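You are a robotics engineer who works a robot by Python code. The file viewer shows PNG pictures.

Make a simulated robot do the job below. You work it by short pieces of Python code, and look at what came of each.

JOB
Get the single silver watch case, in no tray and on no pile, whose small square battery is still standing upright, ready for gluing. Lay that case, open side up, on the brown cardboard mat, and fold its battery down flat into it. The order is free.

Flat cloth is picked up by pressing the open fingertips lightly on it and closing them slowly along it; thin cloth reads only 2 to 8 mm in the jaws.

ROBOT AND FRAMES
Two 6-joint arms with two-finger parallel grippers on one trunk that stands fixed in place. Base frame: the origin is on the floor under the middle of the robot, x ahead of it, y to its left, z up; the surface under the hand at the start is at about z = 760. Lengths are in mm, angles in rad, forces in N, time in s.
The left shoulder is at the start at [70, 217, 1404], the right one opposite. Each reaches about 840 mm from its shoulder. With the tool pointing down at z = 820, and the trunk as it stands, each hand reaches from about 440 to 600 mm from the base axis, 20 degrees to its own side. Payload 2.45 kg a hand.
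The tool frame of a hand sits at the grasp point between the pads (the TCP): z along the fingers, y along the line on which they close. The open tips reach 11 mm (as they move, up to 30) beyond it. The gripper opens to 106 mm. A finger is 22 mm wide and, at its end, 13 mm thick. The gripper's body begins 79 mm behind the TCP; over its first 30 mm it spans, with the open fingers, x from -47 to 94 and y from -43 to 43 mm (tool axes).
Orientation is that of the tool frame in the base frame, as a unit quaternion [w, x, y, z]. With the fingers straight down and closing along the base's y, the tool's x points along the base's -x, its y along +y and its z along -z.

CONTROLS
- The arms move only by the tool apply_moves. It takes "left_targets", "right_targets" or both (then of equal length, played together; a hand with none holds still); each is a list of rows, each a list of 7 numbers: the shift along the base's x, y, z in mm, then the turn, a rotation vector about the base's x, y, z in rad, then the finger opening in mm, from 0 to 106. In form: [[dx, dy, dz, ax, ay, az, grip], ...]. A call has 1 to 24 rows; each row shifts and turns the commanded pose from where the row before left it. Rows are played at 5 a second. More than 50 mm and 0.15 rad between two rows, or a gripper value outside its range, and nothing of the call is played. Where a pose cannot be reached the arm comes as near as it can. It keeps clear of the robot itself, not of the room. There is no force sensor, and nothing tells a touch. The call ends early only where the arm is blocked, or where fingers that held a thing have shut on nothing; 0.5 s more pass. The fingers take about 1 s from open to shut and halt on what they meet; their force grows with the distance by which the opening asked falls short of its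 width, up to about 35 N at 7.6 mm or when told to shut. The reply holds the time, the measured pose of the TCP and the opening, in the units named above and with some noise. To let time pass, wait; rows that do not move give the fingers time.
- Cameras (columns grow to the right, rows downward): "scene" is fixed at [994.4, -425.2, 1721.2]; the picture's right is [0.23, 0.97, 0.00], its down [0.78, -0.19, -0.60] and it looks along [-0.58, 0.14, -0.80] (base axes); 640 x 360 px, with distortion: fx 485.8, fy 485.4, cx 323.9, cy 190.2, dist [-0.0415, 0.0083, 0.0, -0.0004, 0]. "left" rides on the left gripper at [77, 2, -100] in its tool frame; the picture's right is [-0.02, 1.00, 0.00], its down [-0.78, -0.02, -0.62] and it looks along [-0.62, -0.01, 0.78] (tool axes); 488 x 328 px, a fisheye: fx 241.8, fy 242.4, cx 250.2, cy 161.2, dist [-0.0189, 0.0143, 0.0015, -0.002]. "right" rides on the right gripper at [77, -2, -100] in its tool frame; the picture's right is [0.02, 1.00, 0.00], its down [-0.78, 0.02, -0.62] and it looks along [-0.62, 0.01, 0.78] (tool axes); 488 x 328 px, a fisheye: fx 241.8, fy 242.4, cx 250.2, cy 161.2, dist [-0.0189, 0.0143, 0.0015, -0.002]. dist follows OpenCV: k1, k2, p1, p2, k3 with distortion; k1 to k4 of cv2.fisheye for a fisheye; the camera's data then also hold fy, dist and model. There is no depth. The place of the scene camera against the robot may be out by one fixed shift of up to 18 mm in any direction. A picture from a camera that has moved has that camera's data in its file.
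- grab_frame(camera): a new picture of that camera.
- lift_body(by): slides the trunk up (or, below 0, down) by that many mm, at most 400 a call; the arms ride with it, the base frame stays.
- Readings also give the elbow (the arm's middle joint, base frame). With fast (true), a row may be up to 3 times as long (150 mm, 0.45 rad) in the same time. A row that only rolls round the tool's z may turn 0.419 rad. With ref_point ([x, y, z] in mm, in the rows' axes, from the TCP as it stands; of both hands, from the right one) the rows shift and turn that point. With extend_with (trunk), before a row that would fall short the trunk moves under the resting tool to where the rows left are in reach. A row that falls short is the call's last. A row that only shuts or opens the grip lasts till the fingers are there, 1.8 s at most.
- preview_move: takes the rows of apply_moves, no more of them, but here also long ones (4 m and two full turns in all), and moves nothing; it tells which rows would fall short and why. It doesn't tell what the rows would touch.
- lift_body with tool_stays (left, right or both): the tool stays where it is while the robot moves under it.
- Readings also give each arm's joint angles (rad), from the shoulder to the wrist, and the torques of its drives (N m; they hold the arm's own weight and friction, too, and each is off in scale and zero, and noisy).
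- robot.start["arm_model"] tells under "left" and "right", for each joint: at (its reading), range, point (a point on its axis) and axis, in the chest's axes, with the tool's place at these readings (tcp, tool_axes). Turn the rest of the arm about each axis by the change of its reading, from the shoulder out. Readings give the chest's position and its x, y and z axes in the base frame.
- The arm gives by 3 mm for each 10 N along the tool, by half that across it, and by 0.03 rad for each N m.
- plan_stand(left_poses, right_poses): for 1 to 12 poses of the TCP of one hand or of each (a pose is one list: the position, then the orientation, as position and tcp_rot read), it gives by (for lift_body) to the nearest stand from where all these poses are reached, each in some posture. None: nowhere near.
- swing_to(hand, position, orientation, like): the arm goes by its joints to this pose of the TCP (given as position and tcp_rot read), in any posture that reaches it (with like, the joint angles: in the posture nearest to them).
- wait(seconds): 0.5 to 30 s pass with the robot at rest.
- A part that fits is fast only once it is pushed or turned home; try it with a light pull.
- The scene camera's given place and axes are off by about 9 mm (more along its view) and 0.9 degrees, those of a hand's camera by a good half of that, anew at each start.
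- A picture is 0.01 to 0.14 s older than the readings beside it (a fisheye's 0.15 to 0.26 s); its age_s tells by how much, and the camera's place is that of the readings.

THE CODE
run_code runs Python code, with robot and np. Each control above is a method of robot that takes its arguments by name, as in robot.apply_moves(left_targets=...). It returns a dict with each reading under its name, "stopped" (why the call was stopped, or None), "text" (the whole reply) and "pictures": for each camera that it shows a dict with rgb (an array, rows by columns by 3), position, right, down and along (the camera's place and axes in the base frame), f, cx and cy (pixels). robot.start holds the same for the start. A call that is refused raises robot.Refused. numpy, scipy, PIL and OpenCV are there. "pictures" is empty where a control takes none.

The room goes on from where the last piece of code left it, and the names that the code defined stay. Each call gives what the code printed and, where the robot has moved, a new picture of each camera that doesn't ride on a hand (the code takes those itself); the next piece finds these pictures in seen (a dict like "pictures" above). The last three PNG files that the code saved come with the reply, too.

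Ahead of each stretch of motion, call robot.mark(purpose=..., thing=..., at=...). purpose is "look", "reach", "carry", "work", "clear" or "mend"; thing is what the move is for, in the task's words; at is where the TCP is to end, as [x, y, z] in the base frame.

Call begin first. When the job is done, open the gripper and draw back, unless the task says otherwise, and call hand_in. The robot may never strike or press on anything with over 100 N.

Request:
begin()

```text
The code runs in /workdir/runs/start0.
clock: 0.0
left_position: [531.7, 215.7, 966.6]
left_tcp_rot: [0.0, 0.0, 1.0, 0.001]
left_opening: 105.9
left_joint angles: [0.384, 0.0, 0.0, 1.421, 0.0, -1.803, 0.0]
left_joint torques: [15.05, -0.31, -0.37, 8.26, 0.01, -0.1, 0.08]
left_elbow: [209.3, 216.5, 1137.9]
right_position: [333.9, -425.9, 966.7]
right_tcp_rot: [-0.001, 0.001, 1.0, 0.001]
right_opening: 106.0
right_joint angles: [-0.668, 1.525, 0.0, 1.944, 1.251, -0.97, 0.457]
right_joint torques: [7.24, 6.42, 0.66, 0.1, 0.05, -0.04, 0.03]
right_elbow: [84.2, -514.0, 1372.7]
trunk travel left (down, up): [-877.0, 63.0]
chest position: [3.0, -1.9, 1403.9]
chest axes: [[1.0, 0.0002, -0.0024], [-0.0002, 1.0, 0.0012], [0.0024, -0.0012, 1.0]]
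at 0 s; pictures: scene
```

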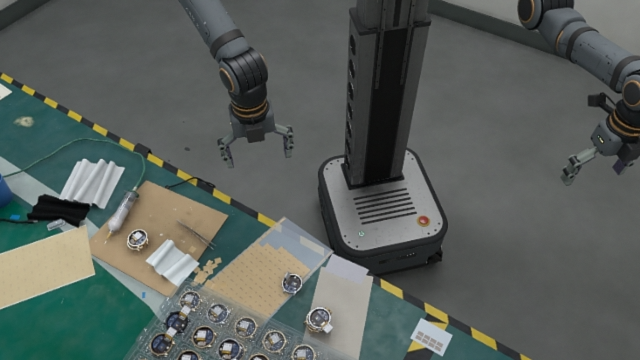

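```python
import numpy as np, cv2
from PIL import Image
print(robot.start.keys())
print(robot.start['arm_model'])
for c in ['scene','left','right']:
    r=robot.grab_frame(camera=c)
    p=r['pictures'][c]
    print({k:v for k,v in p.items() if k!='rgb'})
    im=Image.fromarray(p['rgb']); im=im.resize((im.width*2,im.height*2),Image.LANCZOS); im.save(f'{c}.png')
```

```text
dict_keys(['stopped', 'text', 'clock', 'left_position', 'left_tcp_rot', 'left_opening', 'left_joint angles', 'left_joint torques', 'left_elbow', 'right_position', 'right_tcp_rot', 'right_opening', 'right_joint angles', 'right_joint torques', 'right_elbow', 'trunk travel left (down, up)', 'chest position', 'chest axes', 'pictures', 'arm_model'])
{'left': {'at': [0.38397, 0.00052, 0.0, 1.42122, 0.00052, -1.80362, -0.00017], 'range': [[-1.15192, 2.96706], [-0.40143, 2.56563], [0.0, 0.0], [0.03491, 2.51327], [-2.86234, 2.86234], [-2.00713, 0.95993], [-3.00197, 3.00197]], 'point': [[66.6, 149.3, 0.4], [66.6, 218.3, 0.3], [100.3, 218.3, -82.4], [206.1, 218.2, -264.2], [313.4, 218.2, -268.7], [526.5, 218.3, -217.3], [526.7, 218.2, -272.3]], 'axis': [[0.0, -1.0, 0.0012], [0.9263, 0.0004, 0.3768], [0.0, 0.0, 0.0], [0.0002, -1.0, 0.0007], [-0.9721, -0.0003, -0.2345], [0.0001, -1.0, 0.0013], [-0.0038, 0.0013, 1.0]], 'slides': [False, False, False, False, False, False, False], 'tcp': [527.3, 218.0, -434.3], 'tool_axes': [[-1.0, 0.0, -0.0038], [0.0, 1.0, -0.0013], [0.0038, -0.0013, -1.0]]}, 'right': {'at': [-0.66794, 1.52594, 0.0, 1.9443, 1.25158, -0.97093, 0.45728], 'range': [[-1.15192, 2.96706], [-0.40143, 2.56563], [0.0, 0.0], [0.03491, 2.51327], [-2.86234, 2.86234], [-2.00713, 0.95993], [-3.00197, 3.00197]], 'point': [[66.6, -146.0, 0.8], [66.6, -215.0, 0.9], [64.1, -304.2, -2.2], [81.6, -512.4, -27.6], [166.0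, -502.3, -93.2], [328.7, -422.6, -216.5], [328.9, -422.6, -271.5]], 'axis': [[0.0, -1.0, 0.0012], [-0.7866, 0.0007, 0.6175], [0.0, 0.0, 0.0], [0.6169, -0.044, 0.7858], [0.7425, 0.3638, -0.5624], [0.4416, -0.8972, 0.0026], [0.0035, -0.0012, -1.0]], 'slides': [False, False, False, False, False, False, False], 'tcp': [329.5, -422.8, -433.5], 'tool_axes': [[-1.0, -0.0002, -0.0035], [-0.0002, 1.0, -0.0012], [0.0035, -0.0012, -1.0]]}}
{'position': array([ 994.4, -425.2, 1721.2]), 'right': array([0.2334, 0.9724, 0.    ]), 'down': array([ 0.7803, -0.1873, -0.5967]), 'along': array([-0.5802,  0.1393, -0.8024]), 'f': 485.8, 'cx': 323.9, 'cy': 190.2, 'fy': 485.4, 'dist': array([-0.0415,  0.0083,  0.    , -0.0004,  0.    ]), 'model': 'radial', 'age_s': 0.114}
{'position': array([ 455.4,  218.7, 1067.2]), 'right': array([ 2.240e-02,  9.998e-01, -2.000e-04]), 'down': array([ 0.7843, -0.0174,  0.6201]), 'along': array([ 0.62  , -0.0141, -0.7845]), 'f': 241.8, 'cx': 250.2, 'cy': 161.2, 'fy': 242.4, 'dist': array([-0.0189,  0.0143,  0.0015, -0.002 ]), 'model': 'fisheye', 'age_s': 0.197}
{'position': array([ 257. , -427.2, 1067.1]), 'right': array([-2.240e-02,  9.998e-01,  6.000e-04]), 'down': array([0.7837, 0.0171, 0.6209]), 'along': array([ 0.6207,  0.0144, -0.7838]), 'f': 241.8, 'cx': 250.2, 'cy': 161.2, 'fy': 242.4, 'dist': array([-0.0189,  0.0143,  0.0015, -0.002 ]), 'model': 'fisheye', 'age_s': 0.231}
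at 0 s; pictures: scene.png, left.png, right.png
```

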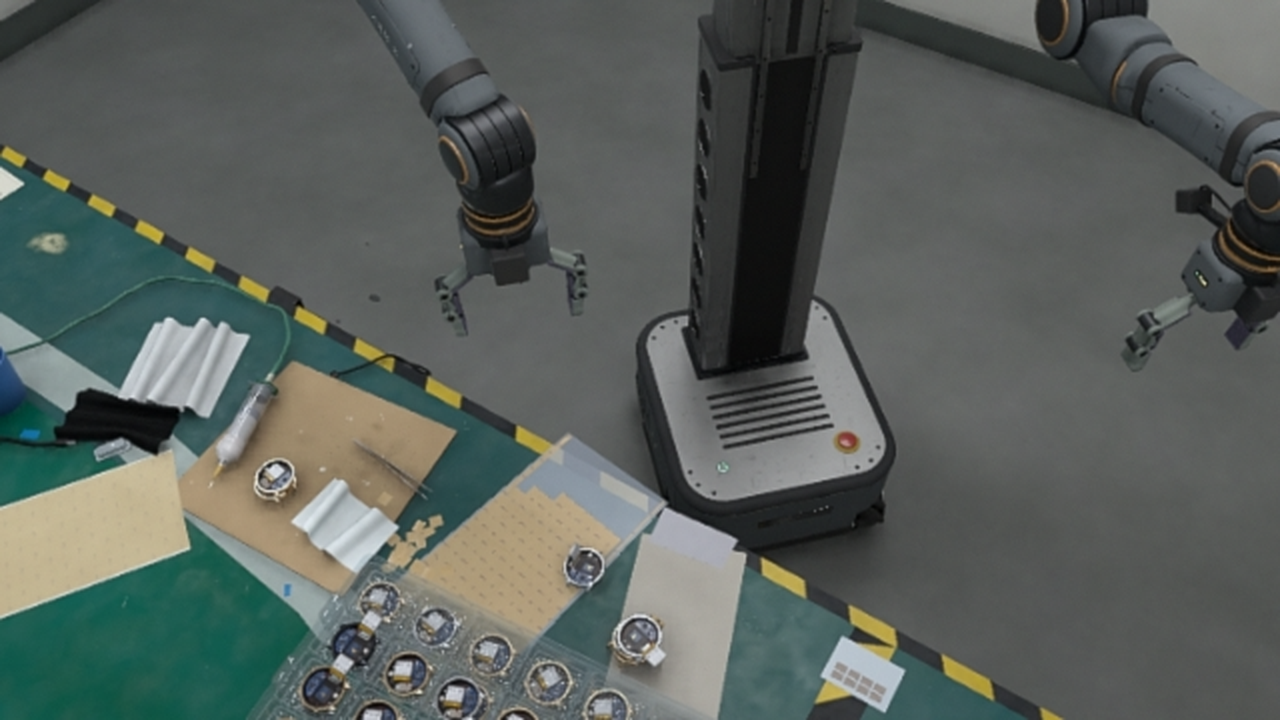

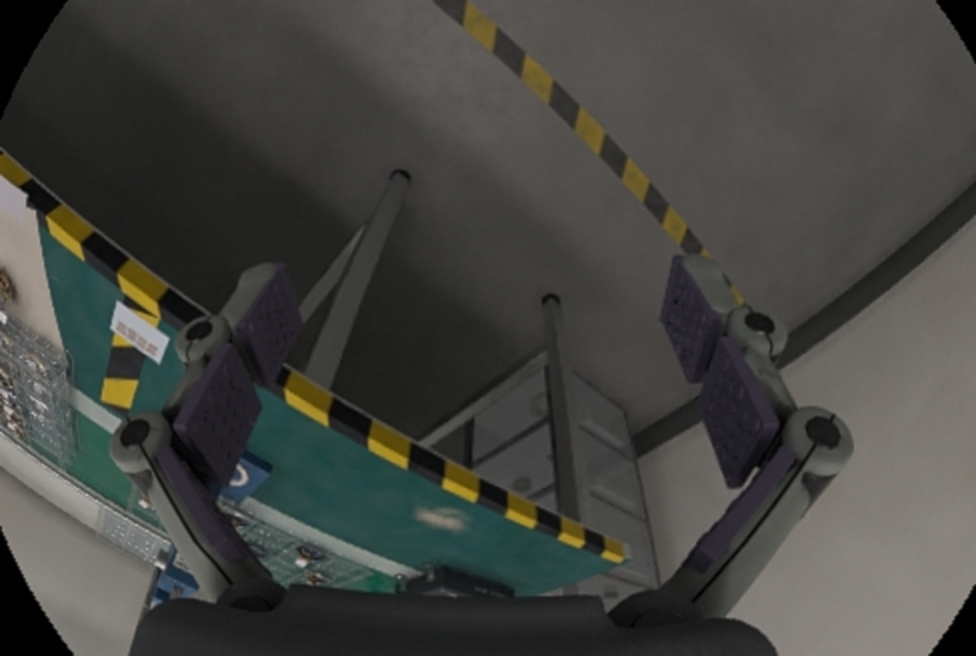

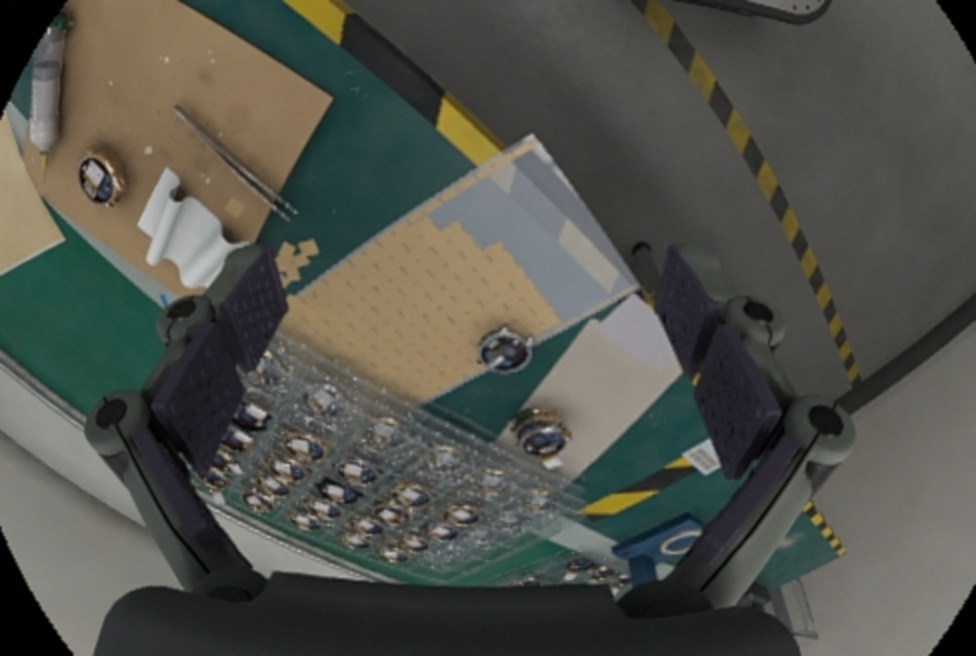

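```python
def grab(c,n=4):
    acc=[]
    for i in range(n):
        p=robot.grab_frame(camera=c)['pictures'][c]; acc.append(p['rgb'].astype(float))
    p=dict(p); p['rgb']=np.clip(np.mean(acc,0),0,255).astype(np.uint8); return p
def ray(p,u,v):
    K=np.array([[p['f'],0,p['cx']],[0,p['fy'],p['cy']],[0,0,1.]])
    pt=np.array([[[u,v]]],float)
    if p['model']=='fisheye': x,y=cv2.fisheye.undistortPoints(pt,K,np.array(p['dist'],float))[0,0]
    else: x,y=cv2.undistortPoints(pt,K,np.array(p['dist'],float))[0,0]
    d=x*p['right']+y*p['down']+p['along']; return d/np.linalg.norm(d)
def onz(p,u,v,z):
    d=ray(p,u,v); return p['position']+d*(z-p['position'][2])/d[2]
def proj(p,P):
    P=np.atleast_2d(np.array(P,float))-p['position']
    C=np.stack([P@p['right'],P@p['down'],P@p['along']],1)
    K=np.array([[p['f'],0,p['cx']],[0,p['fy'],p['cy']],[0,0,1.]])
    if p['model']=='fisheye': o=cv2.fisheye.projectPoints(C[None],np.zeros(3),np.zeros(3),K,np.array(p['dist'],float))[0][0]
    else: o=cv2.projectPoints(C,np.zeros(3),np.zeros(3),K,np.array(p['dist'],float))[0][:,0]
    return o
def tri(obs):
    A=np.zeros((3,3));b=np.zeros(3)
    for p,u,v in obs:
        d=ray(p,u,v);M=np.eye(3)-np.outer(d,d);A+=M;b+=M@p['position']
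    X=np.linalg.solve(A,b)
    res=[np.linalg.norm(np.cross(X-p['position'],ray(p,u,v))) for p,u,v in obs]
    return X,res
def crop(p,u,v,w,h,s,name,grid=True,gamma=1.0):
    u0=int(u-w/2);v0=int(v-h/2)
    im=Image.fromarray(p['rgb']).crop((u0,v0,u0+w,v0+h)).resize((w*s,h*s),Image.BICUBIC)
    a=np.array(im)
    if gamma!=1: a=(255*(a/255.)**gamma).astype(np.uint8)
    a=a.copy()
    if grid:
        st=10 if w<=140 else 20
        for x in range((u0//st+1)*st,u0+w,st):
            X=int((x-u0+.5)*s); cv2.line(a,(X,0),(X,8),(255,255,0),1); cv2.putText(a,str(x),(X-12,20),0,0.4,(255,255,0),1)
        for y in range((v0//st+1)*st,v0+h,st):
            Y=int((y-v0+.5)*s); cv2.line(a,(0,Y),(8,Y),(255,255,0),1); cv2.putText(a,str(y),(10,Y+4),0,0.4,(255,255,0),1)
    if name: Image.fromarray(a).save(name)
    return a
S0=grab('scene',8);R0=grab('right',8)
crop(S0,305,300,100,80,10,'a.png')
crop(R0,260,195,80,80,11,'b.png')
crop(S0,160,240,160,130,6,'c.png')
print(tri([(S0,292,283),(R0,252.5,175)]))
print(tri([(S0,137,239),(R0,49,88)]))
print(tri([(S0,228,215.5),(R0,166,49)]))
print(tri([(S0,284.5,216.5),(R0,266,67)]))
```

```text
(array([ 528.1612305 , -400.49662542,  762.78991527]), [np.float64(16.57198593265429), np.float64(16.571985932654297)])
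(array([ 344.99250078, -712.10534384,  792.81054006]), [np.float64(14.128645053142247), np.float64(14.128645053142394)])
(array([ 318.93081878, -513.19118049,  771.52894907]), [np.float64(17.56914668368315), np.float64(17.5691466836832)])
(array([ 347.68187641, -385.28304124,  750.0537841 ]), [np.float64(18.526492674680735), np.float64(18.526492674680792)])
at 0 s; pictures: a.png, b.png, c.png
```

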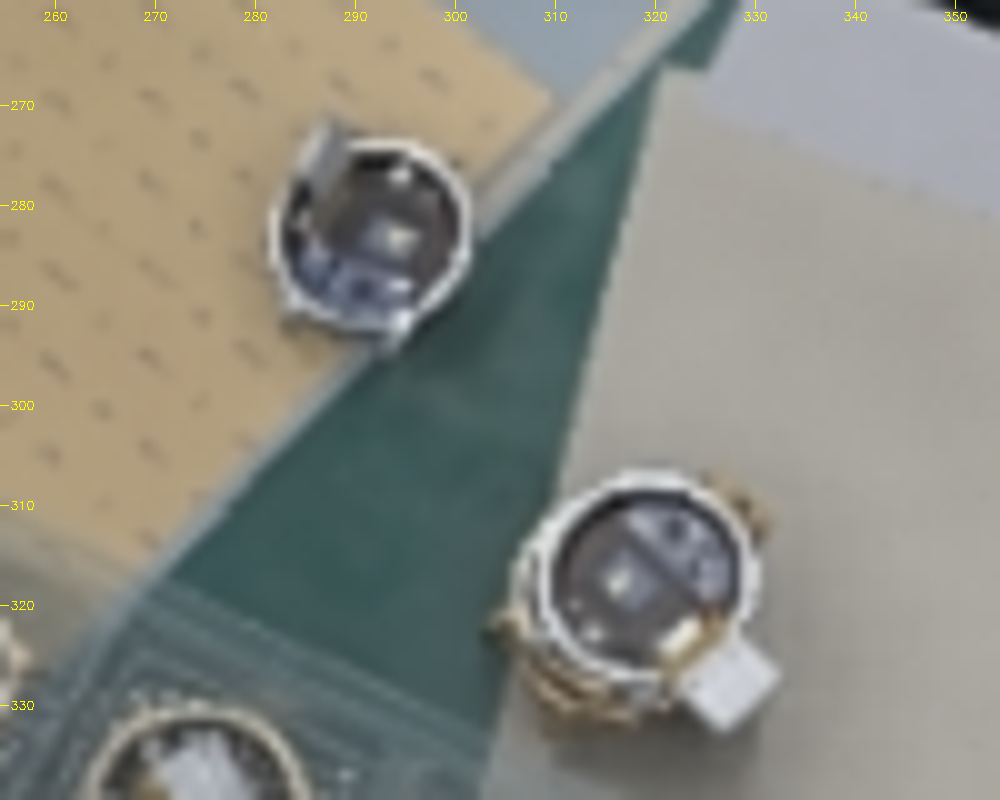

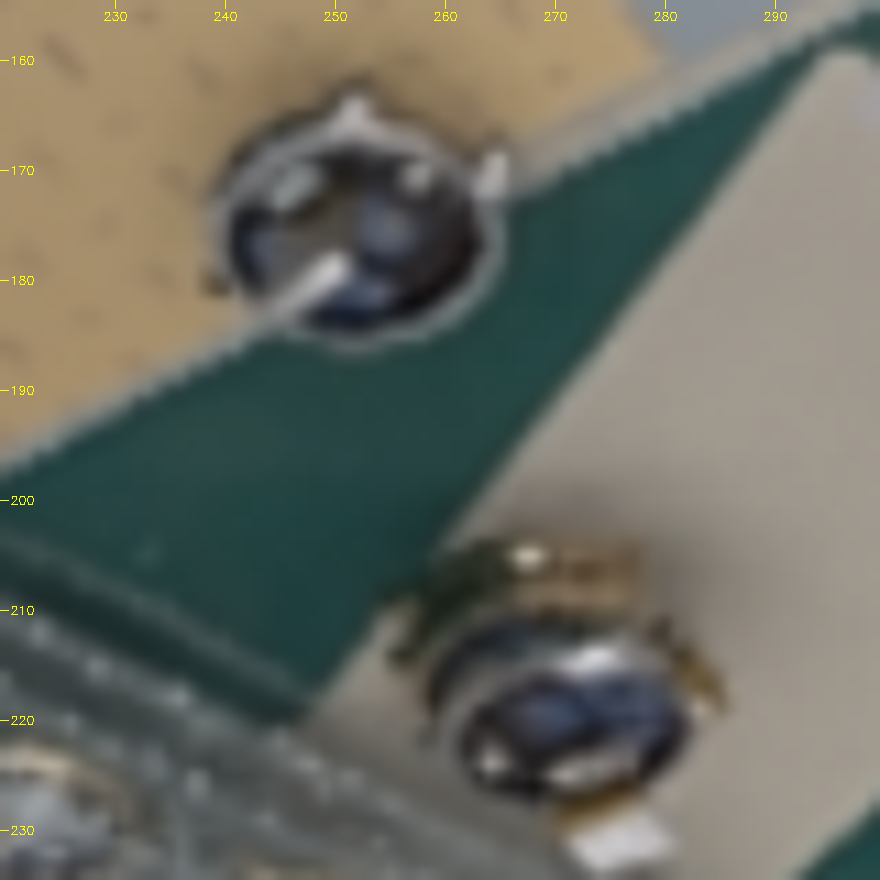

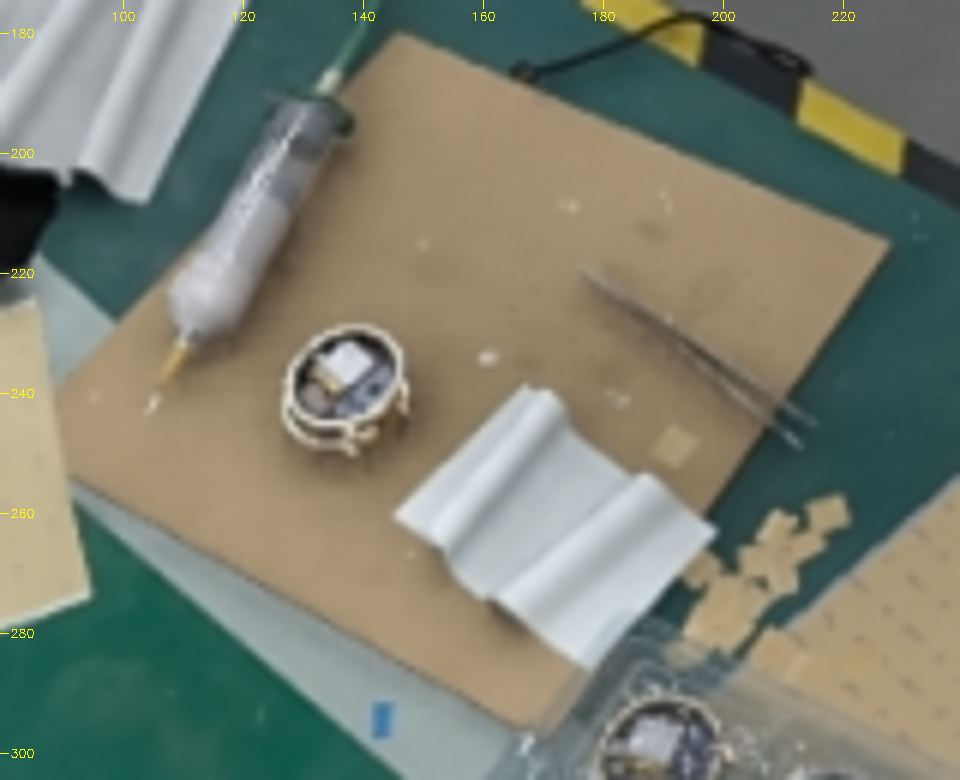

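```python
def topdown(p,x0,x1,y0,y1,z,s,name=None,step=50,gamma=1.0):
    # image up = +x, image left = +y
    xs=np.arange(x1,x0,-1/s); ys=np.arange(y1,y0,-1/s)
    X,Y=np.meshgrid(xs,ys,indexing='ij')
    P=np.stack([X.ravel(),Y.ravel(),np.full(X.size,z)],1)
    uv=proj(p,P).reshape(X.shape+(2,)).astype(np.float32)
    a=cv2.remap(p['rgb'],uv[...,0],uv[...,1],cv2.INTER_CUBIC)
    if gamma!=1: a=(255*(a/255.)**gamma).astype(np.uint8)
    for x in range(int(np.ceil(x0/step)*step),int(x1),step):
        r=int((x1-x)*s); cv2.line(a,(0,r),(10,r),(255,255,0),1); cv2.putText(a,str(x),(12,r+4),0,0.4,(255,255,0),1)
        for y in range(int(np.ceil(y0/step)*step),int(y1),step):
            c=int((y1-y)*s); cv2.circle(a,(c,r),1,(255,0,0),-1)
    for y in range(int(np.ceil(y0/step)*step),int(y1),step):
        c=int((y1-y)*s); cv2.line(a,(c,0),(c,10),(255,255,0),1); cv2.putText(a,str(y),(c-16,22),0,0.4,(255,255,0),1)
    if name: Image.fromarray(a).save(name)
    return a
topdown(R0,200,700,-850,-250,760,1.8,'a.png')
topdown(S0,200,700,-850,-250,760,1.8,'b.png')
print(proj(S0,[[333.9,-425.9+53,966.7-11],[333.9,-425.9-53,966.7-11],[531.7,215.7-53,955]]))
crop(S0,255,140,120,90,8,'c.png')
```

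```text
[[273.97618062 157.1686271 ]
 [222.79160328 166.43312519]
 [555.02006452 183.24259369]]
at 0 s; pictures: a.png, b.png, c.png
```

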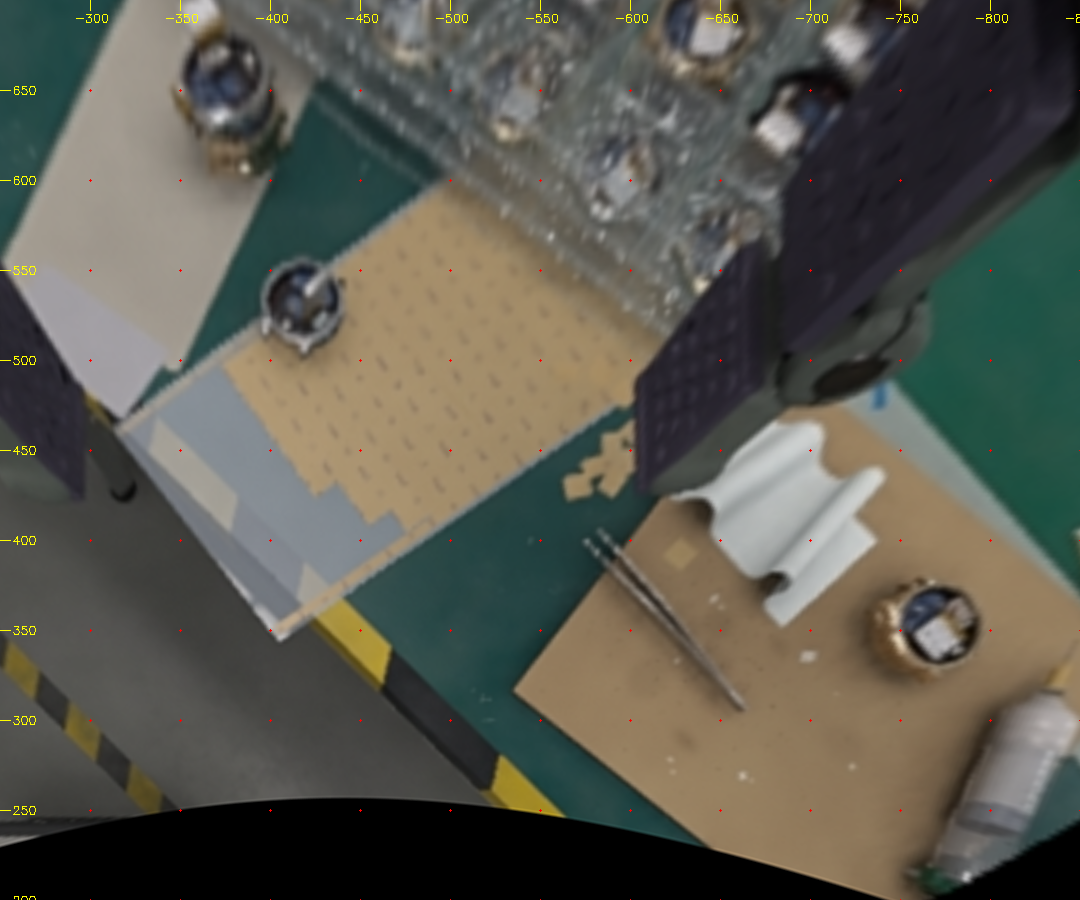

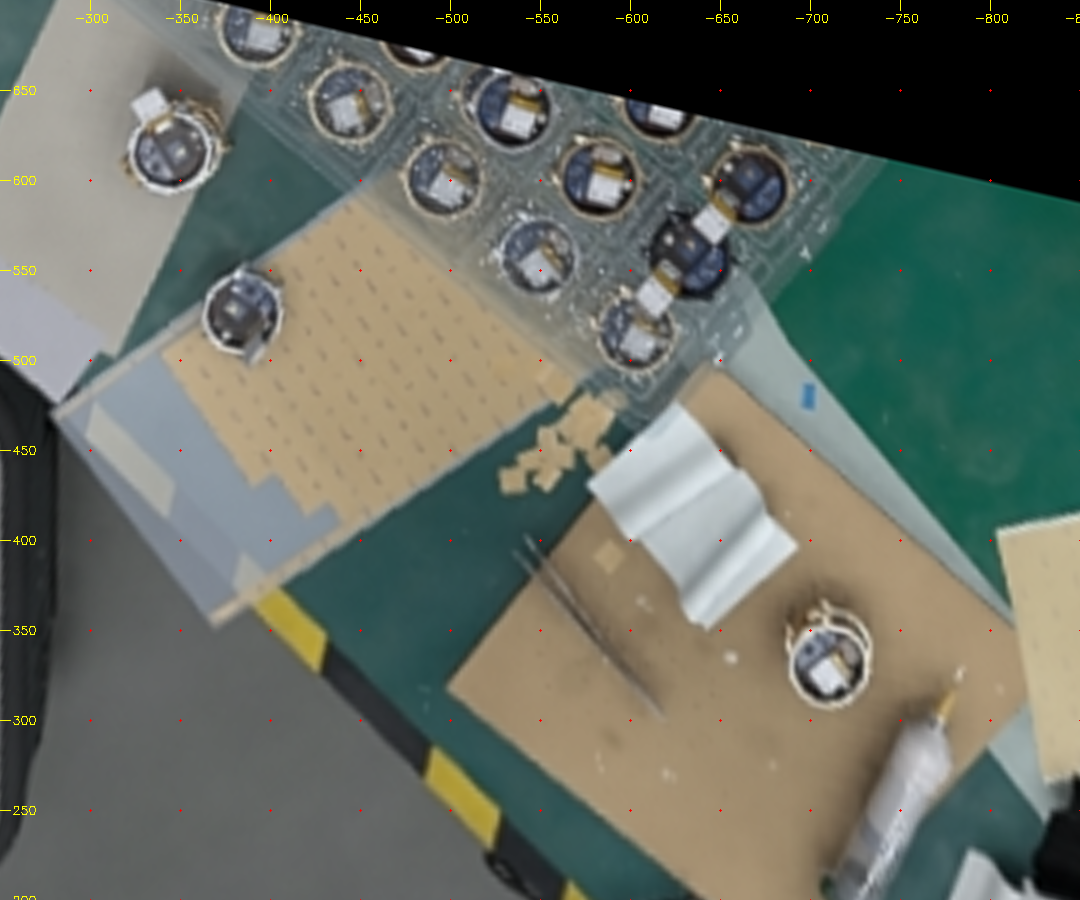

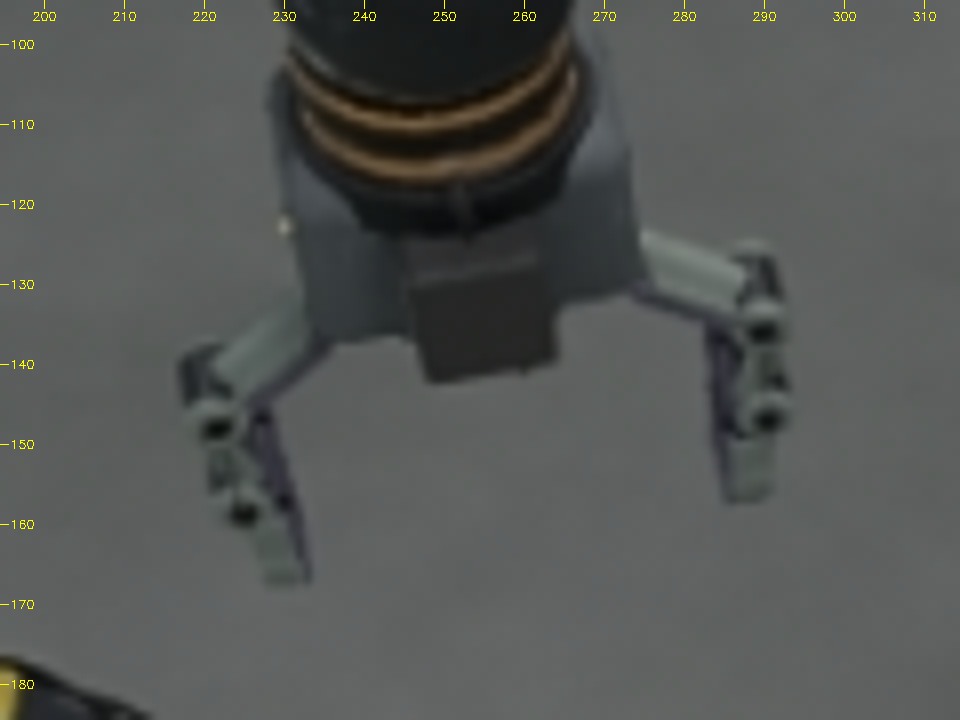

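```python
from scipy.spatial.transform import Rotation as Rot
def q2R(q): return Rot.from_quat([q[1],q[2],q[3],q[0]])
def R2q(R):
    q=R.as_quat(); return [float(q[3]),float(q[0]),float(q[1]),float(q[2])]
Rdown=Rot.from_matrix(np.diag([-1.,1,-1]))
def Ryaw(deg): return Rot.from_euler('z',deg,degrees=True)*Rdown
poses=[[528,-412,788]+R2q(Ryaw(-26)),[528,-412,860]+R2q(Ryaw(-26)),[270,-675,788]+R2q(Ryaw(-60)),[270,-675,860]+R2q(Ryaw(-60)),[250,-700,788]+R2q(Ryaw(-26))]
print(robot.plan_stand(right_poses=poses)['text'])
st=robot.start
Rt=q2R(st['right_tcp_rot']);T=np.array(st['right_position'])
for P in [[11,53,11],[-11,53,11],[11,-53,11],[-11,-53,11]]:
    print(P,proj(R0,T+Rt.apply(P)))
crop(R0,100,180,130,140,7,'a.png',gamma=0.6)
crop(R0,375,180,130,140,7,'b.png',gamma=0.6)
r=robot.grab_frame(camera='right'); print(r.keys()); print(r['text'])
```

```text
by: None
[11, 53, 11] [[343.4553347  132.07137354]]
[-11, 53, 11] [[334.92294613 162.44429499]]
[11, -53, 11] [[155.46661044 128.06252634]]
[-11, -53, 11] [[162.46386137 158.99813412]]
dict_keys(['stopped', 'text', 'taken', 'pictures'])
taken
at 0 s; pictures: scene, a.png, b.png
```

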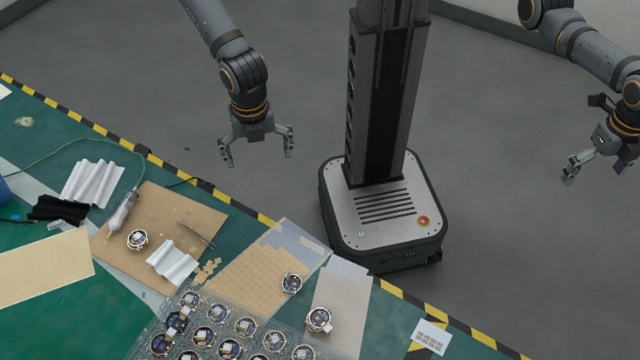

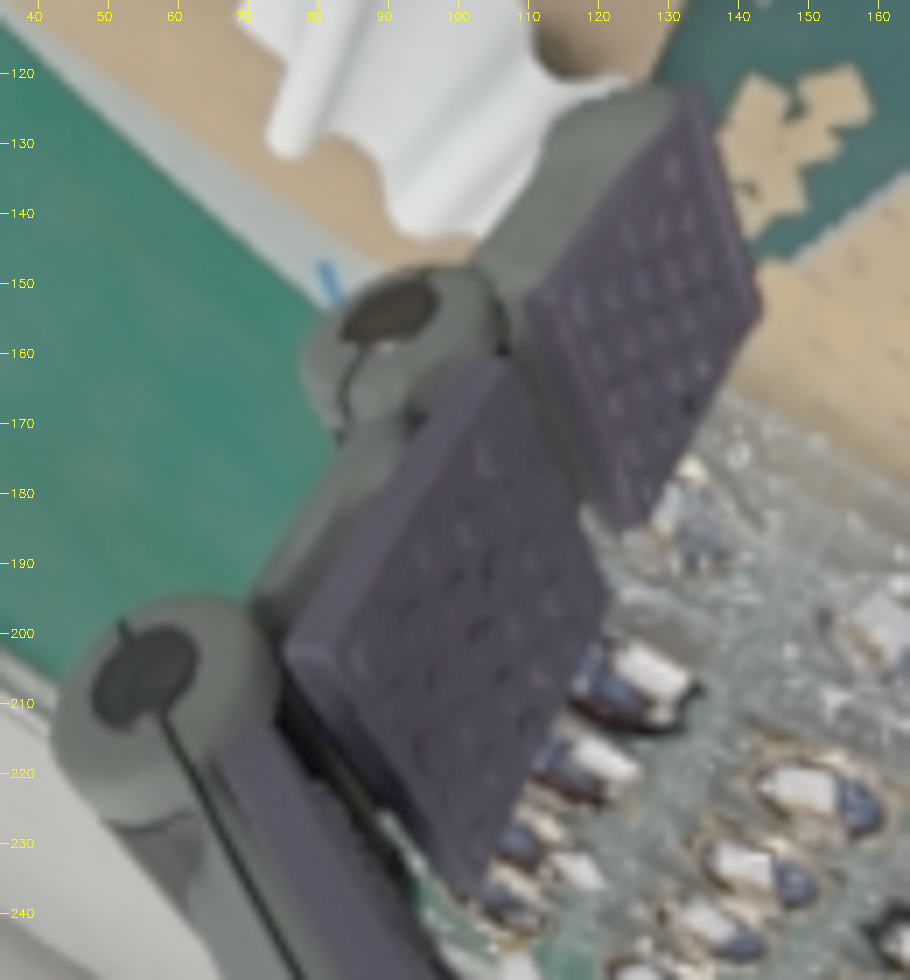

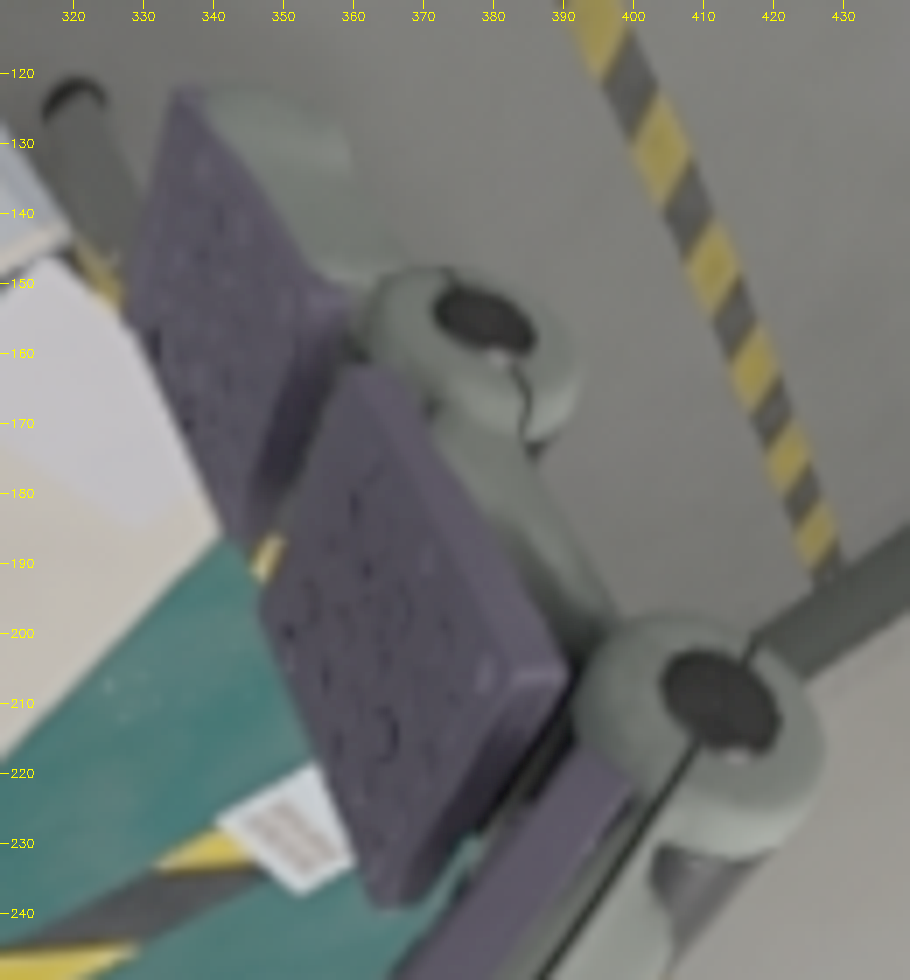

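```python
for p in poses: print(p[:3], robot.plan_stand(right_poses=[p])['text'])
from scipy.optimize import least_squares
AM=robot.start['arm_model']['right']
def fk(q):
    R=np.eye(3);t=np.zeros(3)
    for i in range(7):
        a=np.array(AM['axis'][i]); 
        if np.linalg.norm(a)<.5: continue
        a/=np.linalg.norm(a);pt=np.array(AM['point'][i])
        Ri=Rot.from_rotvec(a*(q[i]-AM['at'][i])).as_matrix()
        t=t+R@(pt-Ri@pt);R=R@Ri
    return R@np.array(AM['tcp'])+t, R@np.array(AM['tool_axes']).T
idx=[0,1,3,4,5,6]
lo=np.array([AM['range'][i][0] for i in idx]);hi=np.array([AM['range'][i][1] for i in idx])
def ik(P,R,cz=1404,q0=None):
    q0=np.array(AM['at'])[idx] if q0 is None else q0
    def f(x):
        q=np.zeros(7);q[idx]=x;p,r=fk(q)
        return np.r_[p+np.array([3,-2,cz])-P,300*Rot.from_matrix(r@R.as_matrix().T).as_rotvec()]
    s=least_squares(f,np.clip(q0,lo+1e-3,hi-1e-3),bounds=(lo,hi)); return np.round(s.x,2),round(np.linalg.norm(s.fun),1)
print(lo,hi)
for cz in [1404,1350,1300,1250,1200]:
    print(cz)
    for p in poses: print('  ',p[:3],ik(np.array(p[:3]),q2R(p[3:]),cz))
```

```text
[528, -412, 788] by: -400.0
[528, -412, 860] by: -300.0
[270, -675, 788] by: -100.0
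[270, -675, 860] by: None
[250, -700, 788] by: None
[-1.15192 -0.40143  0.03491 -2.86234 -2.00713 -3.00197] [2.96706 2.56563 2.51327 2.86234 0.95993 3.00197]
1404
   [528, -412, 788] (array([ 0.74,  0.31,  0.19,  0.27, -0.95,  0.08]), np.float64(13.9))
   [528, -412, 860] (array([ 0.52,  0.36,  0.78,  0.32, -1.34,  0.19]), np.float64(0.0))
   [270, -675, 788] (array([ 0.32,  0.8 ,  0.19,  1.  , -0.91, -0.01]), np.float64(15.1))
   [270, -675, 860] (array([-0.1 ,  0.98,  0.76,  1.21, -1.08,  0.3 ]), np.float64(0.0))
   [250, -700, 788] (array([ 0.27,  0.83,  0.19,  1.07, -0.9 , -0.65]), np.float64(25.8))
1350
   [528, -412, 788] (array([ 0.56,  0.35,  0.65,  0.31, -1.26,  0.17]), np.float64(0.0))
   [528, -412, 860] (array([ 0.45,  0.41,  1.03,  0.37, -1.53,  0.25]), np.float64(0.0))
   [270, -675, 788] (array([ 0.01,  0.92,  0.63,  1.14, -1.07,  0.22]), np.float64(0.0))
   [270, -675, 860] (array([-0.39,  1.2 ,  1.02,  1.47, -1.05,  0.45]), np.float64(0.0))
   [250, -700, 788] (array([ 0.18,  0.91,  0.35,  1.12, -1.05, -0.58]), np.float64(0.0))
1300
   [528, -412, 788] (array([ 0.47,  0.39,  0.94,  0.35, -1.46,  0.23]), np.float64(0.0))
   [528, -412, 860] (array([ 0.44,  0.45,  1.19,  0.41, -1.67,  0.29]), np.float64(0.0))
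   [270, -675, 788] (array([-0.26,  1.1 ,  0.93,  1.35, -1.08,  0.4 ]), np.float64(0.0))
   [270, -675, 860] (array([-0.84,  1.57,  1.13,  2.02, -0.85,  0.43]), np.float64(7.7))
   [250, -700, 788] (array([-0.22,  1.09,  0.8 ,  1.38, -1.08, -0.32]), np.float64(0.0))
1250
   [528, -412, 788] (array([ 0.44,  0.44,  1.13,  0.39, -1.61,  0.27]), np.float64(0.0))
   [528, -412, 860] (array([-1.13,  2.57,  1.39,  2.77, -0.58,  0.24]), np.float64(20.8))
   [270, -675, 788] (array([-0.63,  1.39,  1.12,  1.73, -0.94,  0.49]), np.float64(0.0))
   [270, -675, 860] (array([-0.7 ,  1.57,  1.06,  1.97, -1.04,  0.41]), np.float64(32.7))
   [250, -700, 788] (array([-0.6 ,  1.36,  1.01,  1.75, -0.97, -0.23]), np.float64(0.0))
1200
   [528, -412, 788] (array([-1.15,  2.57,  1.41,  2.77, -0.53,  0.24]), np.float64(28.0))
   [528, -412, 860] (array([-1.  ,  2.57,  1.43,  2.69, -0.68,  0.32]), np.float64(10.3))
   [270, -675, 788] (array([-0.76,  1.57,  1.09,  1.99, -0.95,  0.42]), np.float64(22.4))
   [270, -675, 860] (array([-0.53,  1.57,  0.99,  1.89, -1.24,  0.4 ]), np.float64(51.9))
   [250, -700, 788] (array([-0.82,  1.57,  0.99,  2.1 , -0.95, -0.31]), np.float64(19.7))
at 0 s; pictures: scene
```

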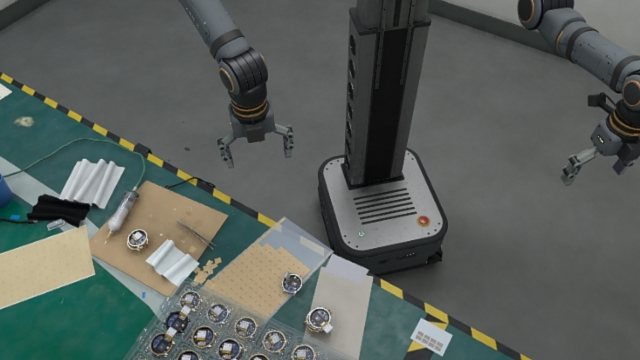

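```python
ST=dict(robot.start)
views=[]
def pose(): return np.array(ST['right_position']),q2R(ST['right_tcp_rot'])
def snap(n=8):
    p=grab('right',n); p['T'],p['R']=pose(); p['open']=ST['right_opening']; views.append(p); return p
R0['T'],R0['R']=pose();R0['open']=106;views.append(R0)
robot.mark(purpose='reach',thing='silver watch case with the upright battery',at=[528,-410,790])
ST=robot.lift_body(by=-65); print(ST['text'])
R1=snap()
Image.fromarray(R1['rgb']).resize((976,656),Image.LANCZOS).save('a.png')
T,R=pose()
def row(P0,Ra,P1,Rb,g): return list(map(float,np.r_[np.array(P1)-P0,(Rb*Ra.inv()).as_rotvec(),g]))
seq=[(T,R),([520,-406,850],Ryaw(-26)),([528,-410,788],Ryaw(-26)),([528,-410,840],Ryaw(-26)),([265,-700,830],Ryaw(-50)),([265,-700,788],Ryaw(-50))]
print(robot.preview_move(right_targets=[row(np.array(a[0]),a[1],b[0],b[1],70) for a,b in zip(seq,seq[1:])])['text'])
```

```text
clock: 1.4
left_position: [532.2, 214.8, 901.7]
left_tcp_rot: [0.0, 0.0, 1.0, 0.001]
left_opening: 105.9
left_joint angles: [0.384, 0.0, 0.0, 1.424, -0.002, -1.808, 0.0]
left_joint torques: [14.19, -0.89, -0.38, 8.11, -0.01, -0.01, 0.11]
left_elbow: [209.6, 218.4, 1072.7]
right_position: [335.3, -424.6, 901.9]
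right_tcp_rot: [-0.001, 0.001, 1.0, 0.001]
right_opening: 106.0
right_joint angles: [-0.667, 1.529, 0.0, 1.944, 1.255, -0.97, 0.457]
right_joint torques: [6.78, 6.19, 0.77, -0.04, 0.13, 0.06, 0.0]
right_elbow: [88.0, -514.0, 1310.5]
trunk travel left (down, up): [-812.0, 128.0]
chest position: [3.3, -0.9, 1338.1]
chest axes: [[1.0, 0.0, -0.0023], [0.0, 1.0, 0.0011], [0.0023, -0.0011, 1.0]]
every row is in reach
at 1 s; pictures: scene, a.png
```

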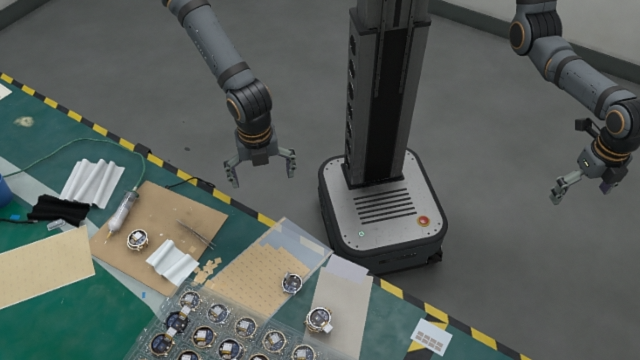

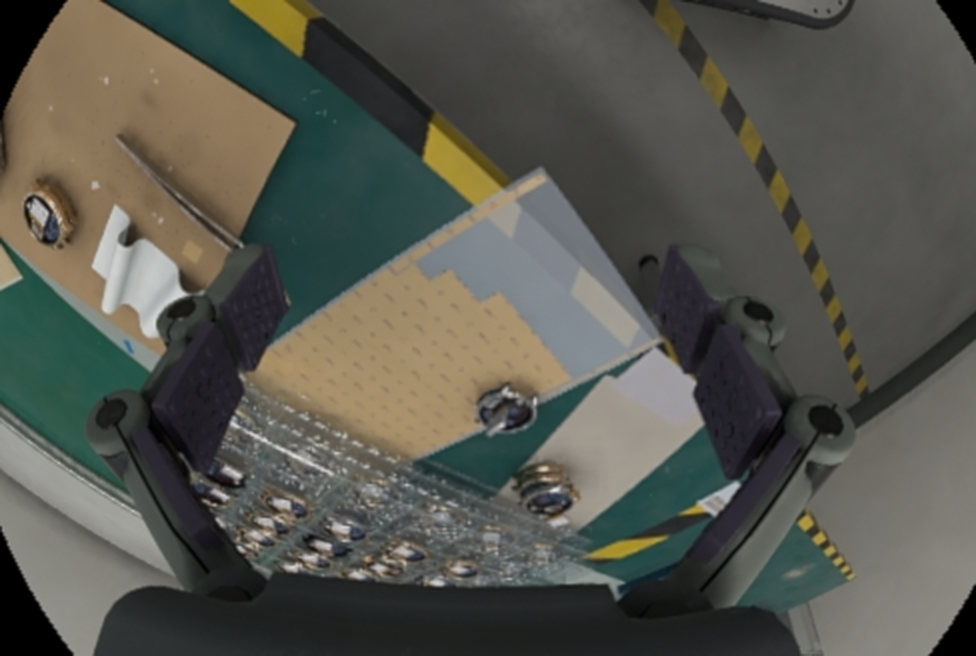

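```python
def ease(n):
    s=np.linspace(0,1,n+1); return 0.5-0.5*np.cos(np.pi*s)
def go(P,Rb=None,g=None,n=8,dry=False):
    global ST,G
    T,R=pose(); g=G if g is None else g
    d=np.array(P,float)-T; w=np.zeros(3) if Rb is None else (Rb*R.inv()).as_rotvec()
    ds=np.diff(ease(n))
    rows=[list(map(float,np.r_[d*k,w*k,g])) for k in ds]
    if dry: print(robot.preview_move(right_targets=rows)['text']); return
    ST=robot.apply_moves(right_targets=rows); G=g; show()
def show():
    T,R=pose(); print('t',ST['clock'],'stopped',ST['stopped'],'T',T,'ypr',np.round((R*Rdown.inv()).as_euler('ZYX',degrees=True),2),'open',ST['right_opening'],'\n q',ST['right_joint angles'],'tau',ST['right_joint torques'],'chest',ST['chest position'])
def full(p,name,s=2,gamma=1.0):
    a=(255*(p['rgb']/255.)**gamma).astype(np.uint8)
    Image.fromarray(a).resize((a.shape[1]*s,a.shape[0]*s),Image.LANCZOS).save(name)
G=106
go([518,-404,855],Ryaw(-27),72,n=9)
R2=snap(); full(R2,'a.png')
u,v=proj(R2,[526,-412,770])[0]; crop(R2,u-10,v,100,90,10,'b.png',gamma=0.8)
```

```text
t 4.4 stopped None T [ 516.1 -402.9  858.2] ypr [-26.93   0.03   0.11] open 72.2 
 q [0.37, 0.431, 0.0, 1.192, 0.4, -1.592, 0.314] tau [15.47, 4.61, 0.72, 6.45, 0.14, -0.13, 0.05] chest [3.9, -1.2, 1338.6]
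at 4 s; pictures: scene, a.png, b.png
```

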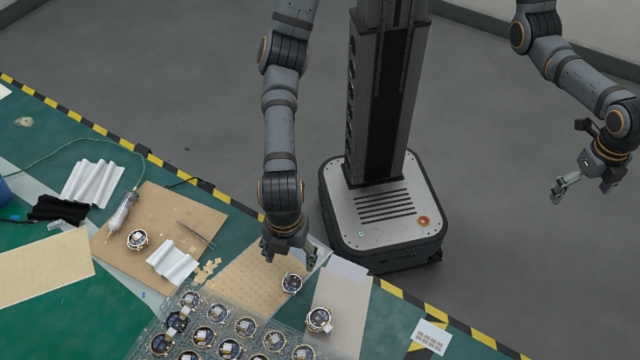

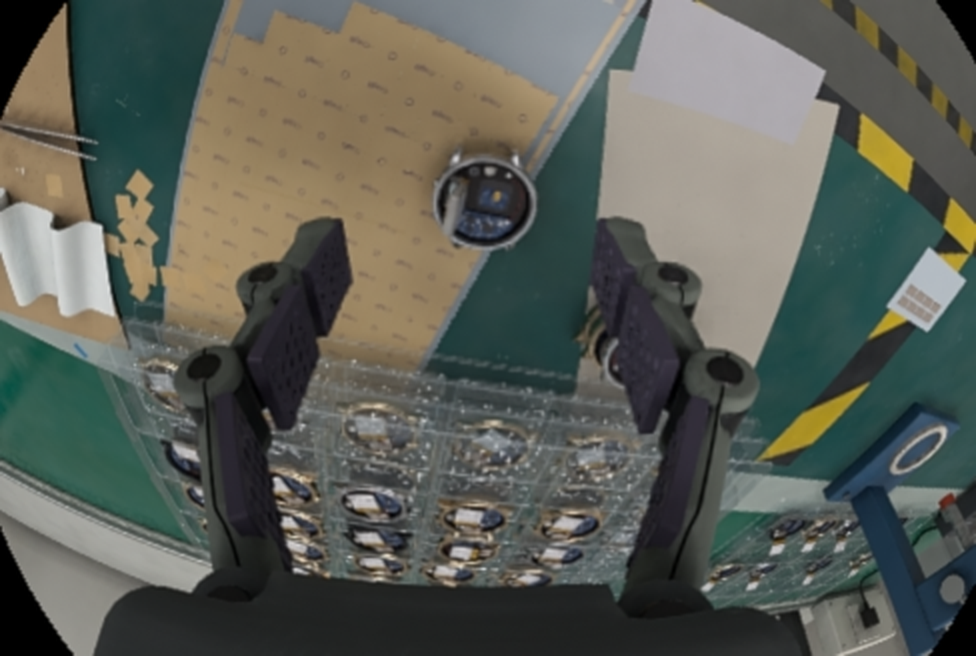

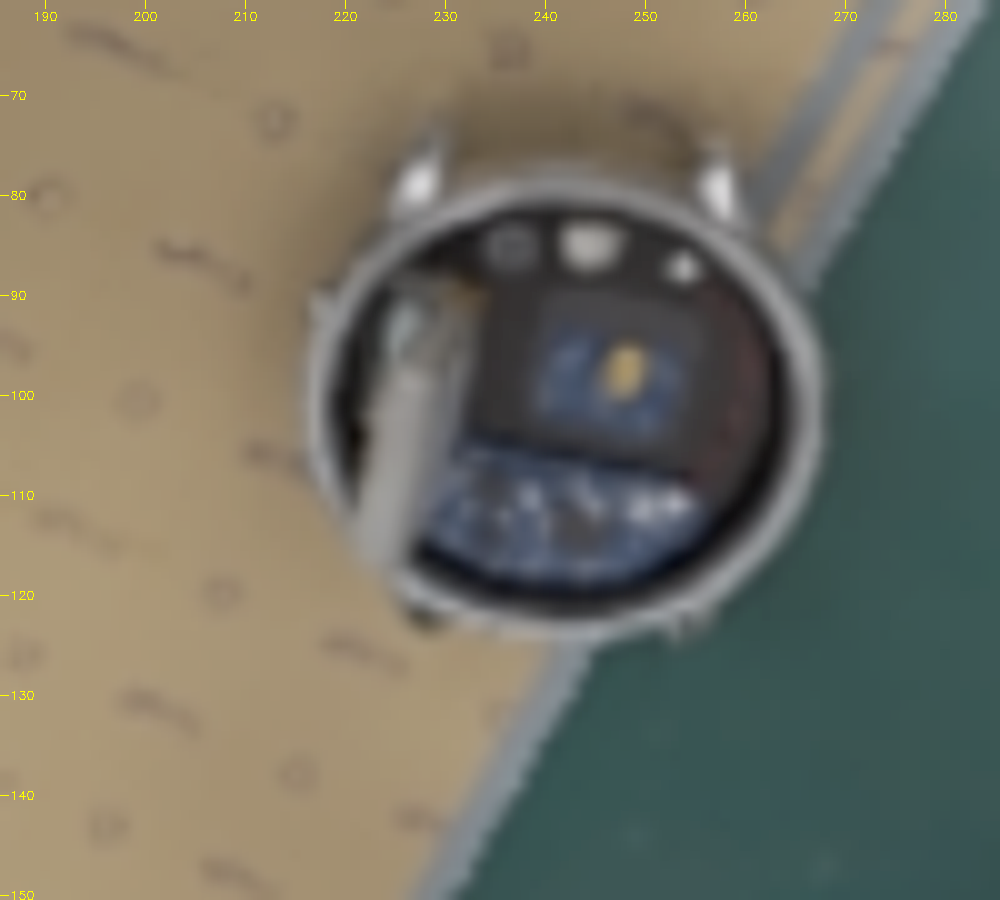

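```python
for i in range(4):
    p=robot.grab_frame(camera='right')['pictures']['right']; print(p['position'],p['along'],p['right'])
for p in views:
    Ri=p['R'].inv(); print(np.round(Ri.apply(p['position']-p['T']),2),np.round(Ri.apply(p['along']),4),np.round(Ri.apply(p['right']),4))
crop(R2,135,160,110,130,7,'a.png',gamma=0.6)
crop(R2,335,160,110,130,7,'b.png',gamma=0.6)
a=[topdown(p,300,650,-700,-280,760,1.2) for p in views]
Image.fromarray(np.hstack(a)).save('c.png')
```

```text
[ 445.4 -370.   959.3] [ 0.561  -0.2689 -0.783 ] [0.4339 0.901  0.0014]
[ 445.4 -370.   959.3] [ 0.561  -0.2689 -0.783 ] [0.4339 0.901  0.0014]
[ 445.4 -370.   959.3] [ 0.561  -0.2689 -0.783 ] [0.4339 0.901  0.0014]
[ 445.4 -370.   959.3] [ 0.561  -0.2689 -0.783 ] [0.4339 0.901  0.0014]
[  77.1    -1.25 -100.25] [-0.6222  0.0141  0.7826] [0.0244 0.9998 0.0014]
[  78.69   -3.06 -100.45] [-0.6212  0.0158  0.7835] [0.0254 0.9998 0.    ]
[  77.98   -2.5  -101.07] [-0.6223  0.0129  0.7827] [2.130e-02 9.998e-01 6.000e-04]
at 4 s; pictures: a.png, b.png, c.png
```

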